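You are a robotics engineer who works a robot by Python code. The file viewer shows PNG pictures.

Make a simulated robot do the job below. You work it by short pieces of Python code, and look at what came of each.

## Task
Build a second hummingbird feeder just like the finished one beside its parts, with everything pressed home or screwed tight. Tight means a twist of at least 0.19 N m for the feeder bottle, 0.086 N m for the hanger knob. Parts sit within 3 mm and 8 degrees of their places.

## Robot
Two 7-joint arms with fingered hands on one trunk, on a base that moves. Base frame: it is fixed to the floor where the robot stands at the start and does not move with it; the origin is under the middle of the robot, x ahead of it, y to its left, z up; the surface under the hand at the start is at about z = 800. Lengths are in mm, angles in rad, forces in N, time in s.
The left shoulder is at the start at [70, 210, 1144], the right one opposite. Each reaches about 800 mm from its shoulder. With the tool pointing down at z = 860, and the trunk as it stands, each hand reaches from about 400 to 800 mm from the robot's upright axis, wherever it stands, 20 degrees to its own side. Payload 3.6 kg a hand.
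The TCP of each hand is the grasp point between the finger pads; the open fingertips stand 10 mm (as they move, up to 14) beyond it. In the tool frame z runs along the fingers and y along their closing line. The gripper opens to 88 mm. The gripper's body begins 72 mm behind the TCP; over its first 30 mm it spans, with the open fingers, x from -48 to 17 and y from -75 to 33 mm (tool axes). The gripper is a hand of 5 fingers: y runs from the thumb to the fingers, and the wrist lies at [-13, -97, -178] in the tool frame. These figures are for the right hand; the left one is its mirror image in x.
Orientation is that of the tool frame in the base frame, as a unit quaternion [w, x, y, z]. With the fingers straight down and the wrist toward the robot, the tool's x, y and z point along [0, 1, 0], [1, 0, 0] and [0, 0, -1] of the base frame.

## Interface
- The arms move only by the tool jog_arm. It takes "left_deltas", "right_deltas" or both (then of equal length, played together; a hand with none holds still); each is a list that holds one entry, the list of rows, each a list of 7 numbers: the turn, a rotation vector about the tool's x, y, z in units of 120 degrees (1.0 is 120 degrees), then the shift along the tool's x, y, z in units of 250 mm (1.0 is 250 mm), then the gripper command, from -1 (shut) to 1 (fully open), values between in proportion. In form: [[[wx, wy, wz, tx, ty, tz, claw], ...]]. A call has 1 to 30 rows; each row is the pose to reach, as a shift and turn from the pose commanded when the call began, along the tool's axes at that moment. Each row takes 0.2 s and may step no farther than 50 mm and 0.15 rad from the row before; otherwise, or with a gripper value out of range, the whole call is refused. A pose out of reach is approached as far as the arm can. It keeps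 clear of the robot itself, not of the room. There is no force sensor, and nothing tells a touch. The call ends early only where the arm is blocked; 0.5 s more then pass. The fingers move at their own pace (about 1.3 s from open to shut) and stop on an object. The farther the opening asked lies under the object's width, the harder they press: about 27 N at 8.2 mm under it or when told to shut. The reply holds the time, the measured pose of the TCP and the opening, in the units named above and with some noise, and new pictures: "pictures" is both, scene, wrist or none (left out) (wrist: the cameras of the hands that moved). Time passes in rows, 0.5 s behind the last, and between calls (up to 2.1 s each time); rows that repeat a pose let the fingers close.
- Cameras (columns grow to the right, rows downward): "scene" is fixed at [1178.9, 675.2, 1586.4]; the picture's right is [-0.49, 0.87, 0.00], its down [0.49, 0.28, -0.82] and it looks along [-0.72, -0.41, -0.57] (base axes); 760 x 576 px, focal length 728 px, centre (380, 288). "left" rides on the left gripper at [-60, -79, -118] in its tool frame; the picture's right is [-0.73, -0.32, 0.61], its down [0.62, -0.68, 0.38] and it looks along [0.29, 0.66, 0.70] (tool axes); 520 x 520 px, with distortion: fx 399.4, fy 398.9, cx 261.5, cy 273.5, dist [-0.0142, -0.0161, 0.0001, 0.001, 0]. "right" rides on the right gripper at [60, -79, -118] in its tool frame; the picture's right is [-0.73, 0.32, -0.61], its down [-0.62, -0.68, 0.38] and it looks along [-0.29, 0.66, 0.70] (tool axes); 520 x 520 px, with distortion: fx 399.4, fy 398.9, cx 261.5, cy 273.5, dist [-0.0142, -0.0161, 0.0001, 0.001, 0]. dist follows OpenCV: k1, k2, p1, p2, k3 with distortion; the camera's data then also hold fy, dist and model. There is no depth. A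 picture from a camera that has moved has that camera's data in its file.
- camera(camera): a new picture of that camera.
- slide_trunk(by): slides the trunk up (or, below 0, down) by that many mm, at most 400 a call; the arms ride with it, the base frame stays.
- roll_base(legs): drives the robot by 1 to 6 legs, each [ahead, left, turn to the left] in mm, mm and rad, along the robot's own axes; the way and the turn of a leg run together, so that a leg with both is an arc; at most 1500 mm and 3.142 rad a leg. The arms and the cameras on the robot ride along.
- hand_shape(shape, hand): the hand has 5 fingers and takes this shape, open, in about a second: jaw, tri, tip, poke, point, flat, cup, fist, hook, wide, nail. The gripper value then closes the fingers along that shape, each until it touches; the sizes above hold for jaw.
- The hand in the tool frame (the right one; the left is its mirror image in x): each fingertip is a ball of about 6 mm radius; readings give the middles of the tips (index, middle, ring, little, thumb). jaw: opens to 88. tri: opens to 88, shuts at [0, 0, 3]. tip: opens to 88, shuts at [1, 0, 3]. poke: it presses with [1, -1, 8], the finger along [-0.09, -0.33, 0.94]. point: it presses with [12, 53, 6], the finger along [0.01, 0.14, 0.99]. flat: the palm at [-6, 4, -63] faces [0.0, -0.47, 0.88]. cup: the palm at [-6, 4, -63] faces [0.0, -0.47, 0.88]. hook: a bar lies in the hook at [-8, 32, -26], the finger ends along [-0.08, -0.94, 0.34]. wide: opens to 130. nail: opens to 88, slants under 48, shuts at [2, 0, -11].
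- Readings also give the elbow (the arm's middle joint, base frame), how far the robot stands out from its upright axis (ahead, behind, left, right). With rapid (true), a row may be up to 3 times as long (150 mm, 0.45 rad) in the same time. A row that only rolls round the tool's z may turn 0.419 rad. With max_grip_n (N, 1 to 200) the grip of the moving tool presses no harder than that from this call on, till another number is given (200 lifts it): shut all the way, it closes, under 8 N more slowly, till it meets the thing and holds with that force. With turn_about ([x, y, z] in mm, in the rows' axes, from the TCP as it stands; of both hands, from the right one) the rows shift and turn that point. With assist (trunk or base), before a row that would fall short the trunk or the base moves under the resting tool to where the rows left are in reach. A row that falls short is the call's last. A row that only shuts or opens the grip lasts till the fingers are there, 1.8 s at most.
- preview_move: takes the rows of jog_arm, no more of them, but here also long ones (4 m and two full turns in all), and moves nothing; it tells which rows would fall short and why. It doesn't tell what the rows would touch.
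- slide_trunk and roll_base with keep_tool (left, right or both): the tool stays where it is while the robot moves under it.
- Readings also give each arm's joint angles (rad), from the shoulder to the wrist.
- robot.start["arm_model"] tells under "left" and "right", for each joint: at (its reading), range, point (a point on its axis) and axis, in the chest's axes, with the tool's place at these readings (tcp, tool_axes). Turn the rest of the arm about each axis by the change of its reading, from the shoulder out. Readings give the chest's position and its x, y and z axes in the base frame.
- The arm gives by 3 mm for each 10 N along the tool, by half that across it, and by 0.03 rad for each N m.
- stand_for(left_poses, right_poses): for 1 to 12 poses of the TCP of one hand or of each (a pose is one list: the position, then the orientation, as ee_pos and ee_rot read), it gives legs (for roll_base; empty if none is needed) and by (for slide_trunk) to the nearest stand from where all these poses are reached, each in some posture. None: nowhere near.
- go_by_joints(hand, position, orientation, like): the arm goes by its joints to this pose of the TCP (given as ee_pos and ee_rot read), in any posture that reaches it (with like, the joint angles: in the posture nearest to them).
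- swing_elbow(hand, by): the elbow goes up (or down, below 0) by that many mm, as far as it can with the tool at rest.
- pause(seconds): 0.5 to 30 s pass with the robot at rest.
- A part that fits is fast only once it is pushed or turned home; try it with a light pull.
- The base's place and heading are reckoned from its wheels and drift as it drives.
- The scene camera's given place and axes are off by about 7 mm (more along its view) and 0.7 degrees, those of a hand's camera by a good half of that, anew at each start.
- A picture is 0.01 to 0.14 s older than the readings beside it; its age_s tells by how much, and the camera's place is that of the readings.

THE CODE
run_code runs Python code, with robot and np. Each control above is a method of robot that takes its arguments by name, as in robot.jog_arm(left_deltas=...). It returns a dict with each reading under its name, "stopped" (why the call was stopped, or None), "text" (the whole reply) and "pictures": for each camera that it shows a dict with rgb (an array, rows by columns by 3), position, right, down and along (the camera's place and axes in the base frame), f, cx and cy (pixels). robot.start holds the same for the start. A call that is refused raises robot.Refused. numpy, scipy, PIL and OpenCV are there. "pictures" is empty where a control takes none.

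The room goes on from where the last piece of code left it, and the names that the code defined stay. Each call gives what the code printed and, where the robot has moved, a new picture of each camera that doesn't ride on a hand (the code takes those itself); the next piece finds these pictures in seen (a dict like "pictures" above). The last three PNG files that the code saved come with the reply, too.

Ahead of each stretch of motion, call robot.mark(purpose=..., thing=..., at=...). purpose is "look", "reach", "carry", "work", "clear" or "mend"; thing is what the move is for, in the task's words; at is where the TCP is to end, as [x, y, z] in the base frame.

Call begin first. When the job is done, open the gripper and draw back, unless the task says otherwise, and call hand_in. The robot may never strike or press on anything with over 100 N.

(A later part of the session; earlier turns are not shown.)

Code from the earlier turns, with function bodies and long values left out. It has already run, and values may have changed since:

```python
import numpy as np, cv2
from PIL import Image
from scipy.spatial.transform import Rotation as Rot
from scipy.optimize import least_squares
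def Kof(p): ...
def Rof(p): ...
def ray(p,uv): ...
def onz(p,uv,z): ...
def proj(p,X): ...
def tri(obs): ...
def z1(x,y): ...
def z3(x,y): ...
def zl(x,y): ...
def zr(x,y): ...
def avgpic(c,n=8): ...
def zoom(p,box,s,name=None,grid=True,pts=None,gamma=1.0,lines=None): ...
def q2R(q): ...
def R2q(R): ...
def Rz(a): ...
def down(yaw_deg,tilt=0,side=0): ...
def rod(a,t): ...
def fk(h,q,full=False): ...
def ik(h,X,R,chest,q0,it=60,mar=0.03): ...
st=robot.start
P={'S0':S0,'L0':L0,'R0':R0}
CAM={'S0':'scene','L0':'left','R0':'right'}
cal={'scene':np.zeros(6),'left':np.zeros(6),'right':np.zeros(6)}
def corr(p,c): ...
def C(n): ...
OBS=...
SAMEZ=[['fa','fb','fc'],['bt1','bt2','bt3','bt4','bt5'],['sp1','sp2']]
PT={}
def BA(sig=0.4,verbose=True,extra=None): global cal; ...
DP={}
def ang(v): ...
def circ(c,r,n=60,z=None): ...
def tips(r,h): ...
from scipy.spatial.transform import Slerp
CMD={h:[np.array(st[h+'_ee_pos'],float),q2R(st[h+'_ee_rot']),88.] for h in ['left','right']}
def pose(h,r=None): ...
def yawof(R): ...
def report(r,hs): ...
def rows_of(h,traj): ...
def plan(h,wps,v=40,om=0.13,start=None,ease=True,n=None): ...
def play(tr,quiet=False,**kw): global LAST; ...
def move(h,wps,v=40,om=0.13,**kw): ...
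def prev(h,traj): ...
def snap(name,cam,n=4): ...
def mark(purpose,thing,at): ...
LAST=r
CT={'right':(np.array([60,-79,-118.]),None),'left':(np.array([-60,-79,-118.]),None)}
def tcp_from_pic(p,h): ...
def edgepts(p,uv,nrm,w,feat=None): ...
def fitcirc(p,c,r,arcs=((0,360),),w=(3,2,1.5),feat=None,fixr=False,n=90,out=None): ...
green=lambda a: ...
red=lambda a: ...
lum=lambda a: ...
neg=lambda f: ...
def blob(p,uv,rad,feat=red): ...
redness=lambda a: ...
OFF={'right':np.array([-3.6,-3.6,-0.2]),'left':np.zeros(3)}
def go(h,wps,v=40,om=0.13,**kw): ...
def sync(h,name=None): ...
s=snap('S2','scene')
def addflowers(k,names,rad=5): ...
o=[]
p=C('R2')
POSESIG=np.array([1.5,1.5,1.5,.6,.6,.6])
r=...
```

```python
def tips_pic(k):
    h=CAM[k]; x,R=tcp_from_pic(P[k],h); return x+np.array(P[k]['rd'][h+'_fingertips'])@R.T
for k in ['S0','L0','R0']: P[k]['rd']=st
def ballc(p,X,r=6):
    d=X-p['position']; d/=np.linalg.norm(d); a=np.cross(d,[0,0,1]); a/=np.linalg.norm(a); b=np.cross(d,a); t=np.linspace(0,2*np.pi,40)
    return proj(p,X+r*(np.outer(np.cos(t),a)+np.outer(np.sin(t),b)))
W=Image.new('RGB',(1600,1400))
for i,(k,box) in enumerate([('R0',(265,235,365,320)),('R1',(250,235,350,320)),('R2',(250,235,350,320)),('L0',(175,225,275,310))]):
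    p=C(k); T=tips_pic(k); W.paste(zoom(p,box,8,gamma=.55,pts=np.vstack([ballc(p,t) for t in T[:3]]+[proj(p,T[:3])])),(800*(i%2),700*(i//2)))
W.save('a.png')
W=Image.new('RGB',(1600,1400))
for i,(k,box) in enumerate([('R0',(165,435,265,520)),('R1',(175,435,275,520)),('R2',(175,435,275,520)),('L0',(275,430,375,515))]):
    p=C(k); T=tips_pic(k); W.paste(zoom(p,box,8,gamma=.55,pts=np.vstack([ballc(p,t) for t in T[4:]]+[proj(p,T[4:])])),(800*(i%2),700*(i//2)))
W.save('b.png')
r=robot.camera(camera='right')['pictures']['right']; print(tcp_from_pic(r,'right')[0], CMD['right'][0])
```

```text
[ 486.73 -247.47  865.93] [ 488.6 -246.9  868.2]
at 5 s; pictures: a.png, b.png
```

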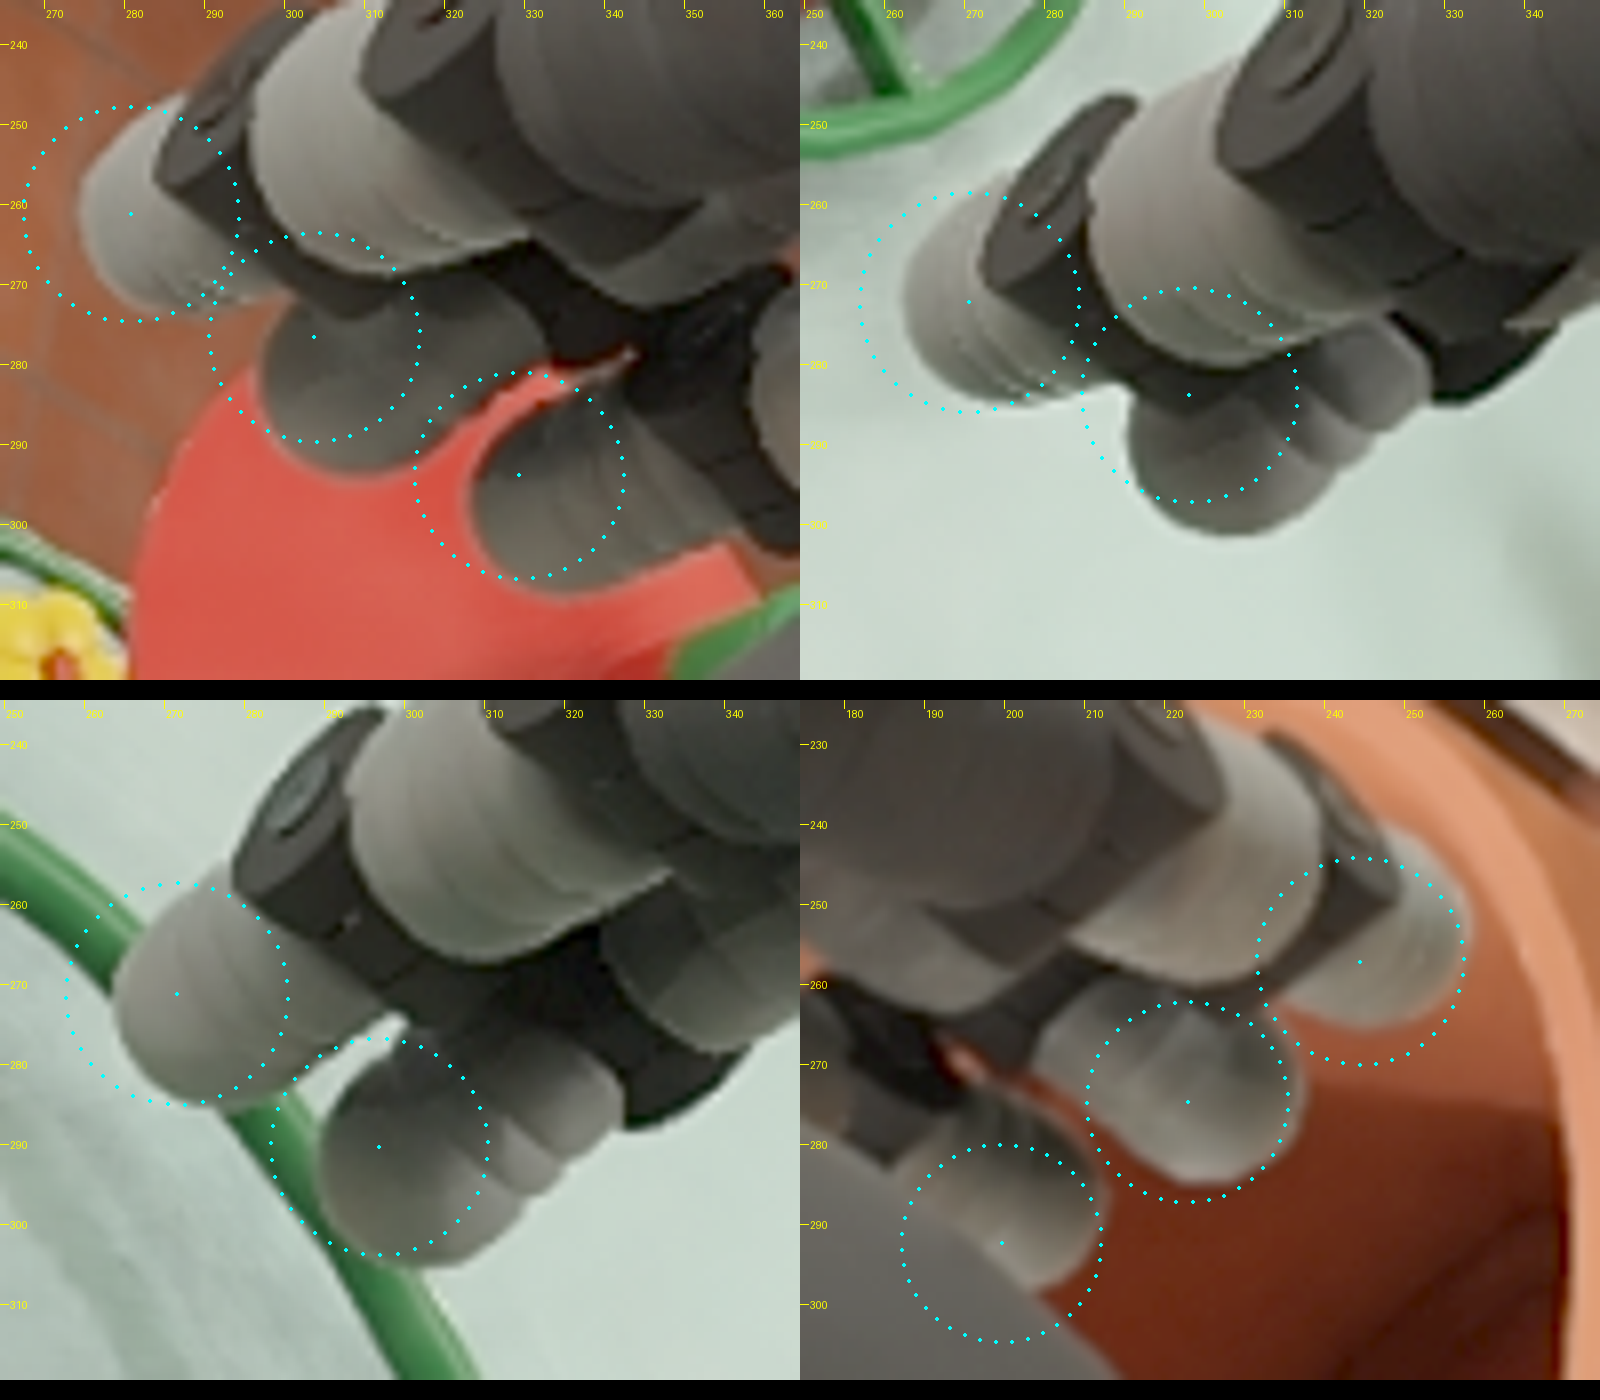

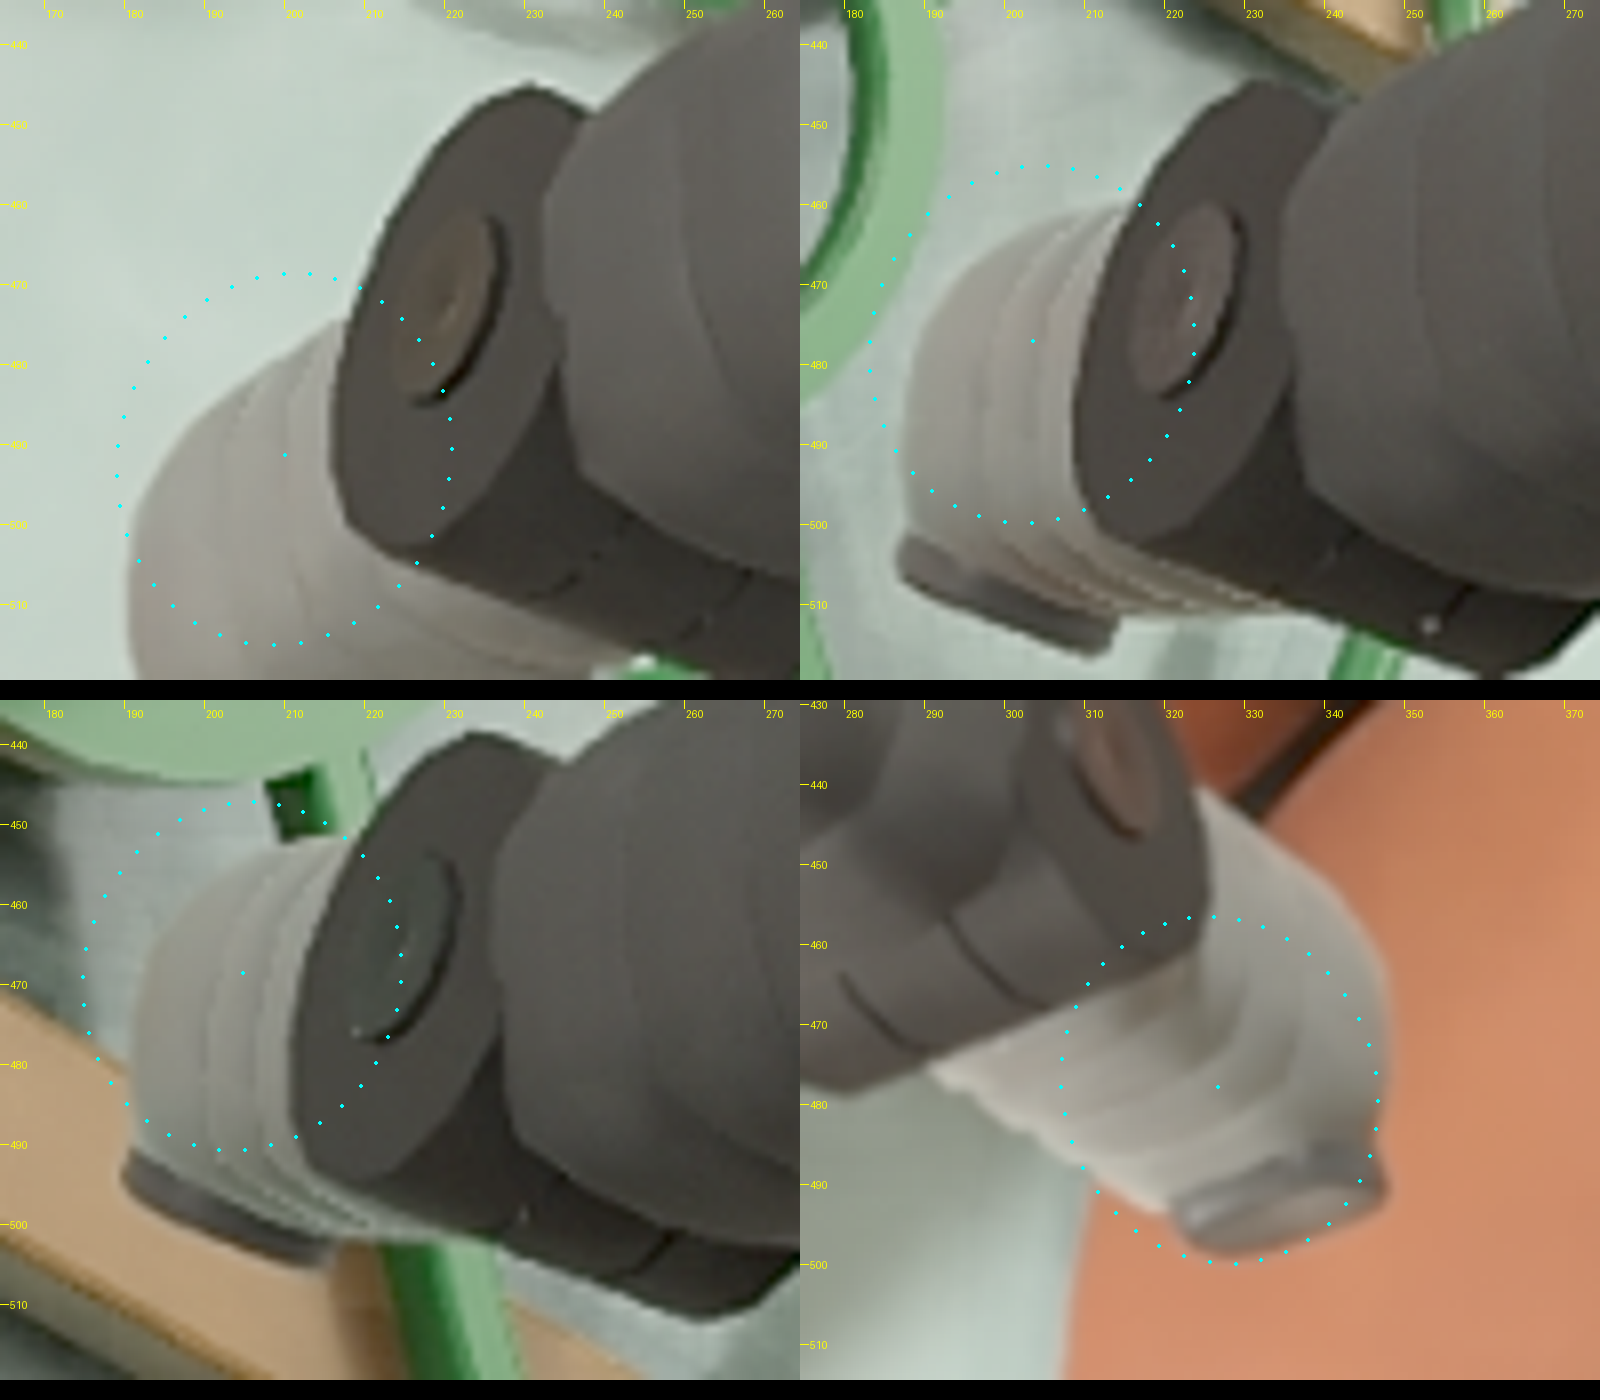

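```python
TIP=[('R0',0,(287,260.5),2),('R0',1,(309.3,281),2),('R0',2,(335,296.5),2),('R0',4,(201.5,505),5),
('R1',0,(275.5,271.5),2),('R1',1,(303.5,288.3),2),('R1',4,(208,486),4),
('R2',0,(277,271.8),2),('R2',1,(302.8,291.8),2),('R2',4,(211,477),4),
('L0',0,(245.3,252.5),2),('L0',1,(224.8,272),2),('L0',2,(200.3,286),2),('L0',4,(327.5,472),4)]
STIP=[('R0',0,(153.5,226.3),1),('R0',1,(143.5,226),1),('R0',4,(199.3,192),1),('L0',0,(486.7,262),1),('L0',1,(497,267.3),1),('L0',2,(507.7,268),1),('L0',3,(520,257.5),1),('R2',0,(103,290),1.2),('R2',1,(95,288.5),1.2),('R2',4,(126.3,263),1.2)]
def BA(sig=0.4,verbose=True,extra=None,show=None):
    global cal
    names=[n for n in OBS if len(OBS[n])>=2]
    hp=[k for k in P if CAM[k]!='scene' and any(k in OBS[n] for n in names)]
    X0=[tri([(C(k),np.array(uv)) for k,uv in OBS[n].items()])[0] for n in names]
    x0=np.r_[cal['scene'],cal['left'],cal['right'],np.zeros(6*len(hp)),np.ravel(X0)]
    byp={k:[i for i,n in enumerate(names) if k in OBS[n]] for k in P}
    uvs={k:np.array([OBS[names[i]][k] for i in byp[k]]) for k in P}
    TT={k:(np.array([tips_pic(k)[t[1]] for t in TIP if t[0]==k]),np.array([t[2] for t in TIP if t[0]==k]),np.array([t[3] for t in TIP if t[0]==k])) for k in set(t[0] for t in TIP)}
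    SX=np.array([tips_pic(t[0])[t[1]] for t in STIP]); SU=np.array([t[2] for t in STIP]); SS=np.array([t[3] for t in STIP])
    def unpack(x):
        c={'scene':x[:6],'left':x[6:12],'right':x[12:18]}
        d={k:x[18+6*i:24+6*i] for i,k in enumerate(hp)}
        return c,d,x[18+6*len(hp):].reshape(-1,3)
    def f(x,sh=False):
        c,d,X=unpack(x); r=[c['scene']/[10,10,10,5,5,9],c['left']/[5,5,5,3,3,5],c['right']/[5,5,5,3,3,5]]
        for k in P:
            if not byp[k]: continue
            e=proj(corr(P[k],c[CAM[k]]+d.get(k,0)),X[byp[k]])-uvs[k]
            r.append(e.ravel()/sig)
            if k in d: r.append(d[k]/POSESIG)
            if sh: print(k,'rms %.2f'%np.sqrt((e**2).mean()),'worst',names[byp[k][np.abs(e).max(1).argmax()]],np.abs(e).max().round(2),d.get(k,''))
        for k,(T,U,Sg) in TT.items():
            e=proj(corr(P[k],c[CAM[k]]),T)-U; r.append((e/Sg[:,None]).ravel())
            if sh: print('tips',k,e.round(1).tolist())
        e=proj(corr(P['S0'],c['scene']),SX)-SU; r.append((e/SS[:,None]).ravel())
        if sh: print('scene tips',e.round(1).tolist())
        D=dict(zip(names,X))
        for g in SAMEZ:
            z=np.array([D[n][2] for n in g if n in D])
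            if len(z)>1: r.append((z-z.mean())/0.2)
        if extra: r.append(extra(D))
        return np.concatenate(r)
    s=least_squares(f,x0,loss='soft_l1',f_scale=2.5,max_nfev=30)
    c,d,X=unpack(s.x); cal={k:v.copy() for k,v in c.items()}
    sd=np.sqrt(np.diag(np.linalg.inv(s.jac.T@s.jac))); cs,_,Xs=unpack(sd)
    PT.update(zip(names,X)); DP.update(d)
    if verbose:
        f(s.x,True)
        for k in cal: print(k,cal[k],'+-',cs[k])
        for n,a,b in zip(names,X,Xs):
            if show is None or n in show: print(n,a,b)
BA()
def CD(n): return corr(P[n],cal[CAM[n]]+DP.get(n,0))
print(onz(C('R2'),OBS['rtop']['R2'],PT['rtop'][2]))
print(ang(PT['rs0']-PT['ringc']),ang(PT['rs1']-PT['ringc']))
```

```text
S0 rms 0.23 worst fc 0.67 
L0 rms 0.13 worst bt1 0.28 [ 0.09 -0.06 -0.37 -0.01  0.08 -0.08]
R0 rms 0.26 worst sp2 0.88 [ 0.09  0.1  -0.19 -0.13 -0.08 -0.34]
R1 rms 0.28 worst rs0 0.77 [-1.09  0.45 -0.22 -0.31  0.03  0.13]
R2 rms 0.26 worst sp2 0.8 [ 1.02 -0.23  0.24  0.35  0.    0.02]
tips R1 [[0.3, 2.6], [0.1, -2.4], [1.1, -1.0]]
tips R0 [[-0.9, 2.4], [-0.0, -2.5], [0.2, -0.5], [4.2, -5.1]]
tips L0 [[0.2, 0.3], [-0.9, -1.6], [0.4, 2.0], [0.3, -1.1]]
tips R2 [[-0.2, 1.3], [-0.4, 0.7], [-0.7, -0.9]]
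scene tips [[-0.0, -0.1], [1.1, -1.8], [-0.6, 1.2], [0.3, -0.2], [0.1, -1.2], [0.5, -0.2], [-0.3, 1.1], [-0.1, 0.1], [0.0, 0.2], [0.2, 0.3]]
scene [ 18.61  -1.33 -10.95   2.6   -3.9   11.26] +- [2.75 2.3  1.68 2.43 2.7  2.11]
left [ 1.83 -0.08 -3.55 -0.96  3.16 -4.35] +- [3.51 3.38 3.43 0.85 0.9  1.59]
right [ 0.24  3.71 -0.68 -0.97 -1.51  8.76] +- [2.69 2.86 2.45 0.59 0.57 0.85]
f1 [582.02  44.96 832.91] [0.77 0.71 1.01]
fa [ 691.98 -102.45  849.17] [0.76 0.83 0.81]
fb [ 755.29 -126.93  849.1 ] [0.86 0.93 0.84]
fc [ 666.93 -165.43  849.22] [0.74 0.75 0.8 ]
fneck [ 710.75 -145.93  839.97] [0.82 0.84 0.85]
p0 [488.38 -17.69 835.15] [0.74 0.77 1.23]
neck [661.78 209.48 819.32] [0.98 0.83 1.07]
bt1 [692.47 257.22 815.6 ] [1.05 0.81 0.89]
bt2 [708.89 178.88 815.64] [1.04 0.9  0.9 ]
bt3 [566.07 230.18 815.57] [0.9  0.76 0.89]
bt4 [612.3   19.94 815.59] [0.79 0.75 0.88]
bt5 [564.33   9.22 815.59] [0.76 0.73 0.88]
btop [662.19 209.31 940.61] [0.95 0.79 0.85]
sp1 [740.41 -69.8  824.7 ] [0.87 0.96 0.83]
sp2 [ 633.99 -115.22  824.81] [0.71 0.77 0.81]
ringc [ 486.78 -248.56  817.9 ] [0.72 0.76 0.99]
fd [ 730.68 -190.25  849.11] [0.88 0.85 0.83]
rs0 [ 531.78 -179.33  817.95] [0.76 0.64 0.97]
rs1 [ 418.21 -204.31  817.96] [0.73 0.71 0.99]
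rtop [ 487.49 -248.31  820.04] [1.07 0.85 1.97]
rl1 [ 512.02 -151.37  813.97] [0.87 0.68 1.26]
rl2 [ 502.83 -153.31  814.  ] [0.84 0.68 1.26]
rl3 [ 503.36 -153.19  800.4 ] [0.94 0.72 1.58]
[ 487.28 -247.75  820.04]
56.97405625195711 147.16605959442174
at 5 s; pictures: none, as the robot has not moved
```

```python
def snap(name,cam,n=3):
    last=None
    for i in range(8):
        q=robot.camera(camera=cam)['pictures'][cam]
        if cam=='scene' and i>=1: break
        if last is not None and np.abs(q['position']-last).max()<0.05: break
        last=q['position']
    p=avgpic(cam,n); P[name]=p; CAM[name]=cam; p['rd']=LAST; return C(name)
def sync(h,k):
    x,R=tcp_from_pic(P[k],h); OFF[h]=x-CMD[h][0]; print(h,'settled',x,'yaw %.2f'%yawof(R),'OFF',OFF[h],'drot',(Rot.from_matrix(R@CMD[h][1].T).as_rotvec()*1000).round(0)); return x,R
sync('right','R2')
r=go('right',[((487.5,-248,840),down(12.5),62),((487.6,-248,825),down(12.5),61)],v=[20,10])
print(r['right_fingertips'])
p=snap('R3','right'); s=snap('S3','scene'); sync('right','R3'); print(tips_pic('R3'))
zoom(p,(130,230,370,470),5,'a.png',pts=np.vstack([proj(p,circ(PT['rtop'],26))]),gamma=.8)
zoom(s,(70,250,180,340),9,'b.png',pts=proj(s,tips_pic('R3')),gamma=.8)
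```

```text
right settled [ 486.73 -247.47  865.93] yaw 12.40 OFF [-1.87 -0.57 -2.27] drot [ 2.  3. -2.]
right t=6.6 pos [ 487.6 -247.9  827.9] yaw 12.3 dpos [-1.87 -0.47  0.63] drot(mrad) [ 2.  6. -3.] w 63.9 q [1.68, 1.13, -2.18, 2.06, 0.7, -0.72, 1.18] stopped None
[[7.2, 36.3, 2.9], [-7.3, 35.7, 2.6], [-20.4, -6.4, -46.1], [-30.2, -7.6, -52.3], [0.4, -36.7, 2.5]]
right settled [ 487.03 -248.31  828.48] yaw 12.46 OFF [-2.45 -0.88  1.21] drot [ 1.  5. -1.]
[[ 520.9  -233.44  825.43]
 [ 523.45 -247.73  825.7 ]
 [ 485.41 -269.66  874.57]
 [ 486.38 -279.5   880.75]
 [ 451.09 -255.83  826.16]]
at 7 s; pictures: scene, a.png, b.png
```

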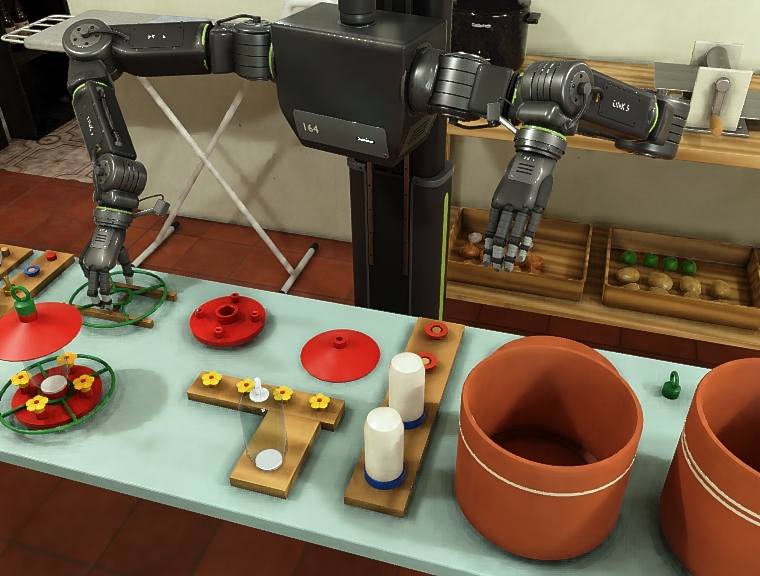

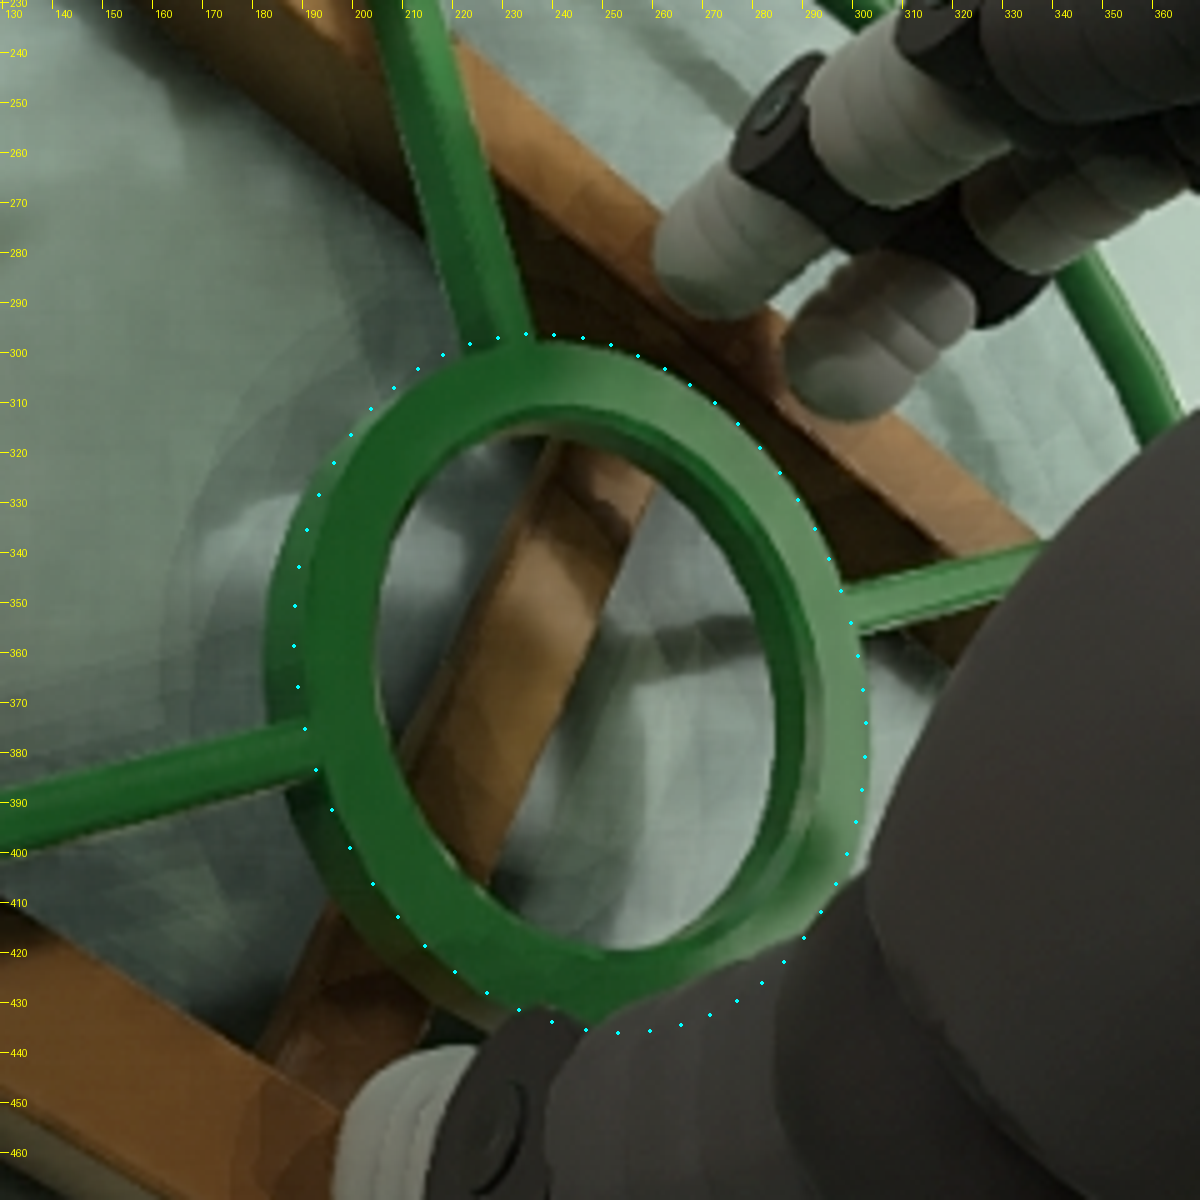

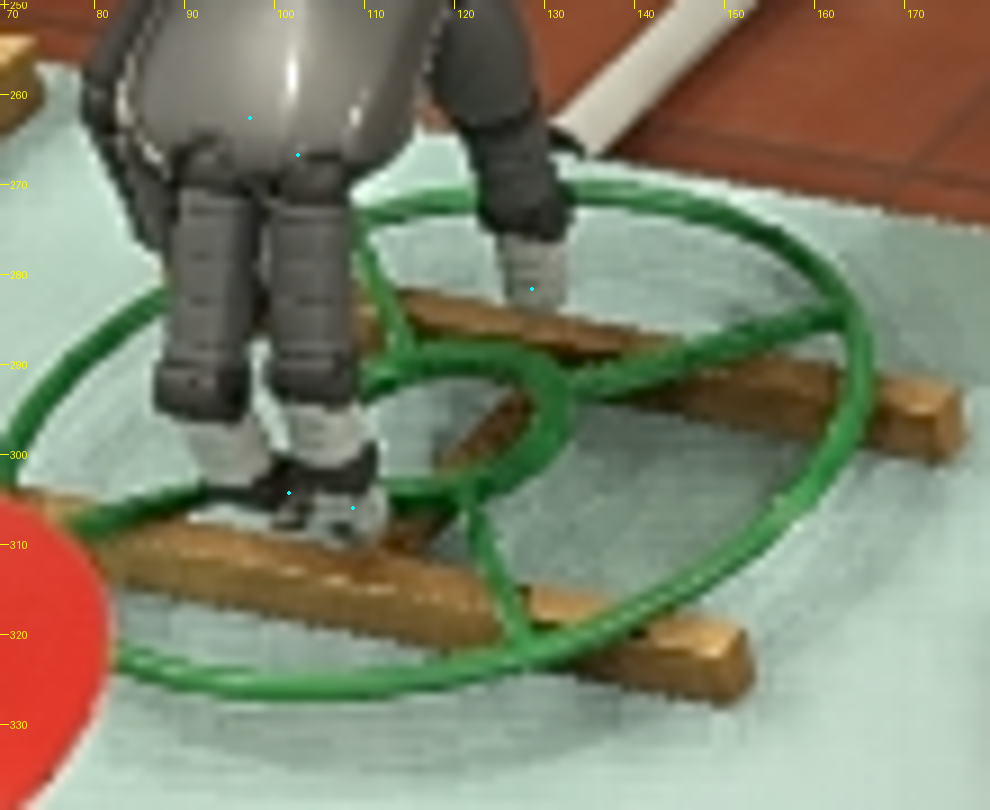

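```python
_plan=plan
def plan(h,wps,v=40,om=0.13,start=None,ease=True,n=None):
    tr=_plan(h,wps,v,om,start,ease,n)
    # the opening goes in single steps (at the start of the leg that asks for it)
    ws=[(start or CMD[h])[2]]
    for w in wps: ws.append(ws[-1] if w[2] is None else w[2])
    out=[];j=0
    for x,R,w in tr:
        while j<len(ws)-1 and (abs(w-ws[j])>1e-6 and not (j>0 and min(ws[j-1],ws[j])-1e-6<=w<=max(ws[j-1],ws[j])+1e-6 and ws[j-1]!=ws[j])): j+=1
        out.append((x,R,ws[j]))
    out[-1]=(out[-1][0],out[-1][1],ws[-1])
    return out
def rel(h,d,R=None,w=None,n=2,**kw):
    x0,R0,w0=CMD[h]; R1=R0 if R is None else R; sl=Slerp([0,1],Rot.from_matrix([R0,R1]))
    return play({h:[(x0+np.array(d,float)*(i+1)/n,sl((i+1)/n).as_matrix(),w0 if w is None else w) for i in range(n)]},**kw)
r=rel('right',(0.4,0.2,-4.3))
print(r['right_fingertips'],r['chest position'])
p=snap('R4','right'); s=snap('S4','scene'); sync('right','R4'); print(tips_pic('R4'))
zoom(p,(130,230,370,470),5,'a.png',pts=np.vstack([proj(p,circ(PT['rtop'],26))]),gamma=.8)
```

```text
right t=7.5 pos [ 487.3 -247.9  823.6] yaw 12.2 dpos [-2.57 -0.67  0.63] drot(mrad) [ 0.  0. -6.] w 64.0 q [1.67, 1.12, -2.17, 2.05, 0.68, -0.72, 1.19] stopped None
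[[7.2, 36.3, 2.9], [-8.1, 37.0, 3.0], [-20.4, -6.4, -46.1], [-30.2, -7.6, -52.3], [-0.2, -38.7, 3.2]] [2.9, 0.2, 1141.2]
right settled [ 488.04 -248.12  823.92] yaw 12.40 OFF [-1.83 -0.89  0.95] drot [ 3.  3. -2.]
[[ 521.94 -233.29  820.96]
 [ 525.91 -248.08  820.81]
 [ 486.3  -269.54  869.96]
 [ 487.25 -279.39  876.13]
 [ 450.27 -256.62  820.8 ]]
at 8 s; pictures: scene, a.png
```

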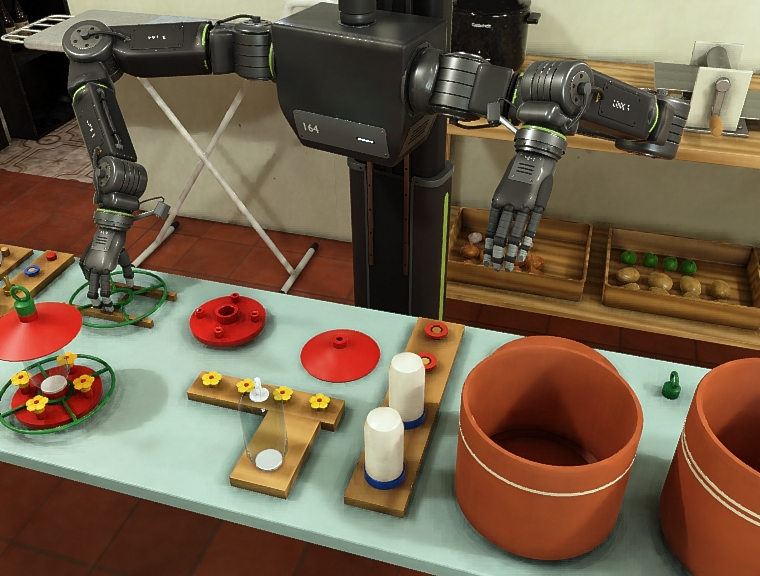

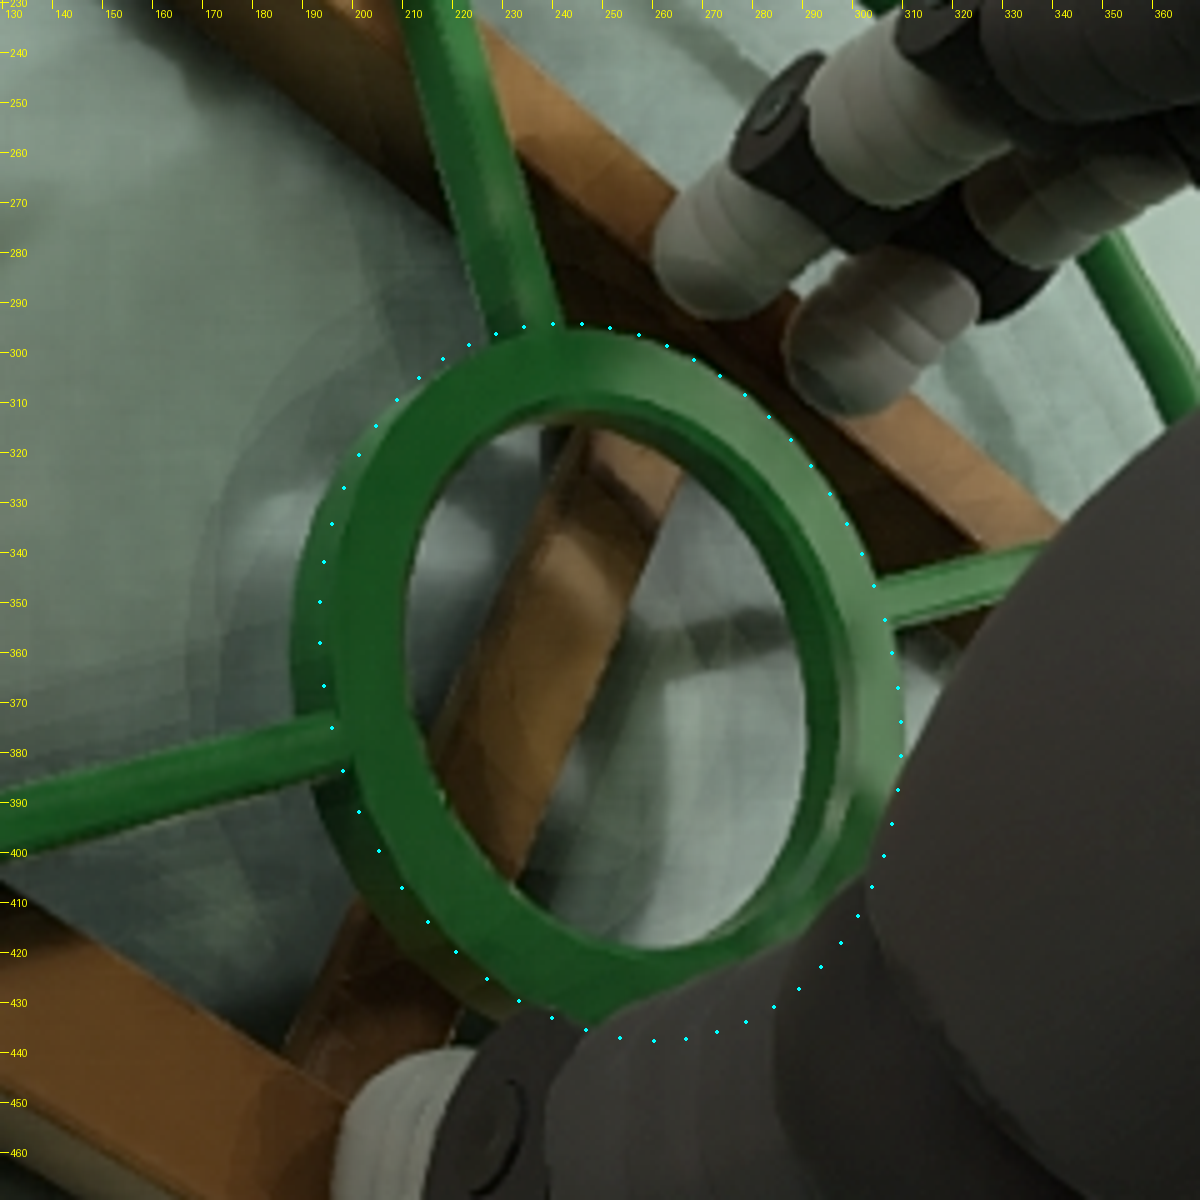

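```python
x0,R0_,_=CMD['right']
r=play({'right':[(x0+[0,0,-1.2],R0_,30),(x0+[0,0,-1.2],R0_,30),(x0+[0,0,-1.2],R0_,30),(x0+[0,0,-1.2],R0_,30)]},max_grip_n=12)
print(r['right_fingertips'])
p=snap('R5','right'); sync('right','R5'); print(tips_pic('R5'))
zoom(p,(130,230,370,470),5,'a.png',pts=np.vstack([proj(p,circ(PT['rtop'],26))]),gamma=.8)
```

```text
right t=8.9 pos [ 486.6 -247.5  822.1] yaw 12.3 dpos [-3.27 -0.27  0.33] drot(mrad) [-2.  7. -4.] w 43.9 q [1.67, 1.12, -2.17, 2.05, 0.69, -0.72, 1.18] stopped None
[[7.6, 24.6, 3.2], [-6.5, 25.0, 2.8], [-21.4, -5.8, -50.7], [-30.3, -7.0, -56.2], [-0.3, -32.3, 2.4]]
right settled [ 487.91 -248.56  823.54] yaw 12.45 OFF [-1.96 -1.33  1.76] drot [-1.  8. -1.]
[[ 510.27 -235.84  820.15]
 [ 513.7  -249.52  820.54]
 [ 487.25 -270.66  874.26]
 [ 488.04 -279.61  879.76]
 [ 456.42 -255.82  821.39]]
at 9 s; pictures: scene, a.png
```

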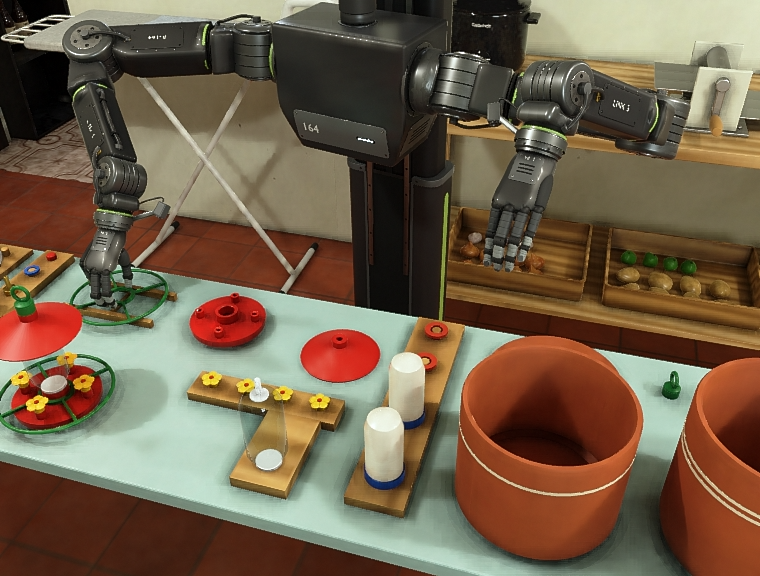

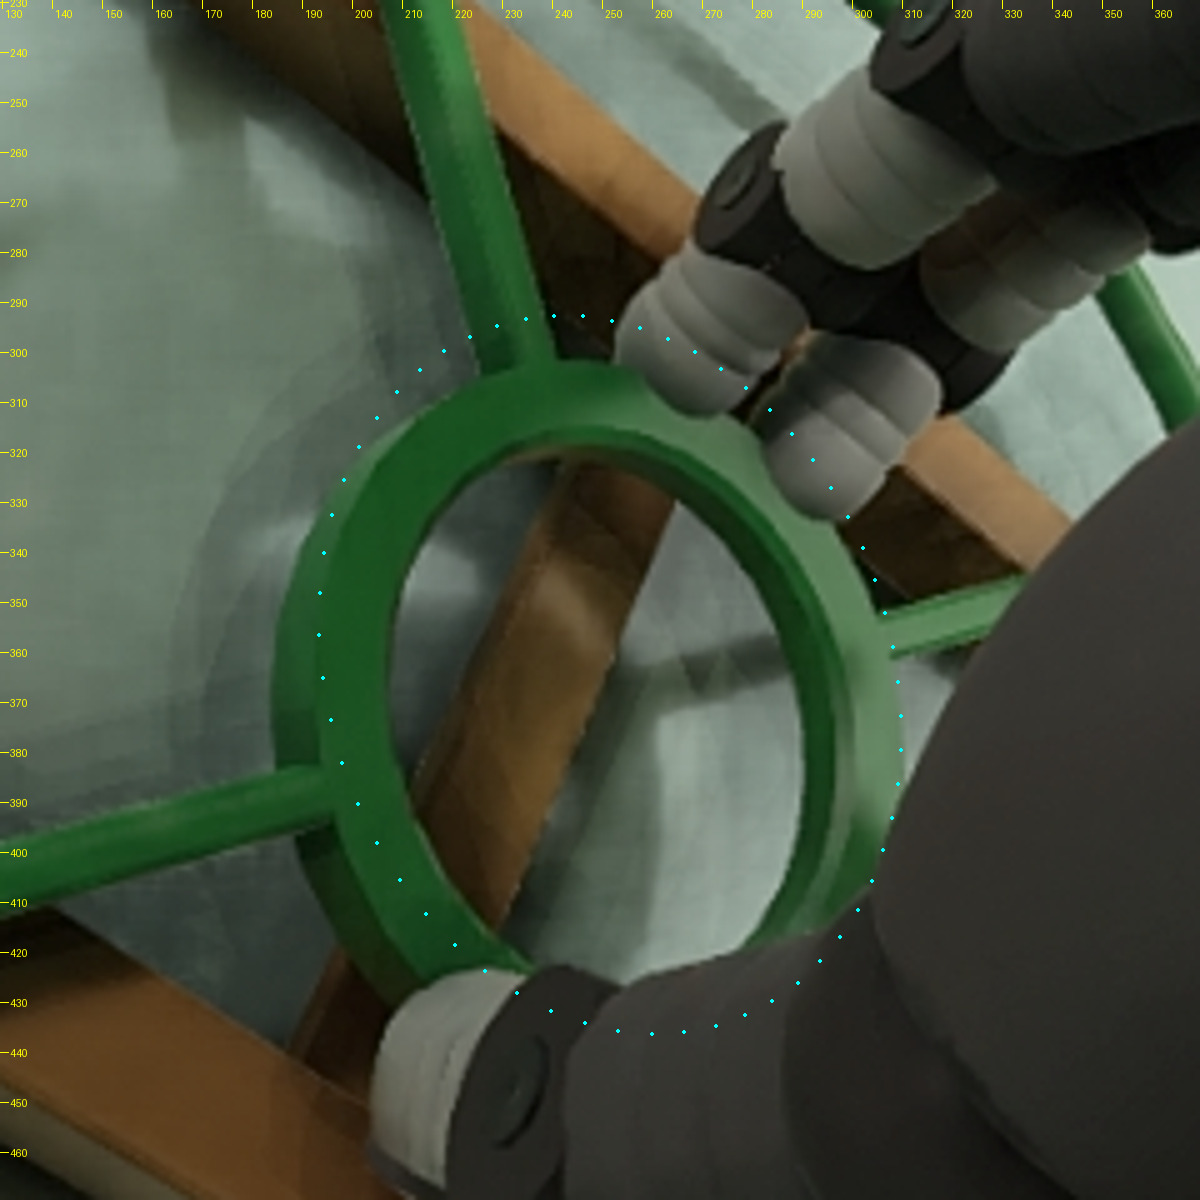

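```python
s=snap('S5','scene',10); T=tips_pic('R5')
a=zoom(s,(90,260,150,320),13,gamma=.8); b=zoom(C('S4'),(90,260,150,320),13,gamma=.8)
c=zoom(s,(90,260,150,320),13,gamma=.8,pts=np.vstack([ballc(s,T[i])[::2] for i in (0,1,4)]+[proj(s,circ(PT['rtop'],26))])); d=zoom(C('S0'),(90,260,150,320),13,gamma=.8,pts=proj(s,circ(PT['rtop'],26)))
W=Image.new('RGB',(1560,1560)); W.paste(a,(0,0)); W.paste(b,(780,0)); W.paste(c,(0,780)); W.paste(d,(780,780)); W.save('a.png')
p=C('R5'); zoom(p,(235,265,325,355),12,'b.png',gamma=.7,pts=np.vstack([ballc(p,T[i]) for i in (0,1)]))
for k in ['R2','R3','R4','R5']:
    p=C(k); c0=PT['rtop']+([-4,-1,0] if k=='R5' else 0)
    print(k,fitcirc(p,c0,19,feat=green,arcs=((90,170),)),fitcirc(p,c0,26,feat=neg(green),arcs=((-75,-45),(35,48),(68,100))))
```

```text
R2 (array([ 486.08, -246.79,  820.04]), np.float64(18.626879282605376), array([198.71, 381.68]), np.float64(0.051051853391491875)) (array([ 487.27, -247.82,  820.04]), np.float64(25.93260161398541), array([201.83, 381.39]), np.float64(0.05271904776781433))
R3 (array([ 487.23, -248.7 ,  820.04]), np.float64(20.013305283040793), array([251.13, 362.91]), np.float64(0.06950097238008723)) (array([ 487.35, -249.13,  820.04]), np.float64(26.10775614699317), array([252.03, 363.53]), np.float64(0.07141638052385169))
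R4 (array([ 487.67, -248.5 ,  820.04]), np.float64(20.09262243509145), array([257.63, 361.23]), np.float64(0.03761382124961621)) (array([ 487.83, -248.83,  820.04]), np.float64(25.850136140134047), array([258.42, 361.57]), np.float64(0.10304633951534825))
R5 (array([ 483.99, -249.97,  820.04]), np.float64(19.936326645676534), array([255.29, 369.81]), np.float64(0.06218334623479471)) (array([ 484.13, -250.59,  820.04]), np.float64(26.250594433700037), array([256.6 , 370.78]), np.float64(0.11970843573581469))
at 9 s; pictures: a.png, b.png
```

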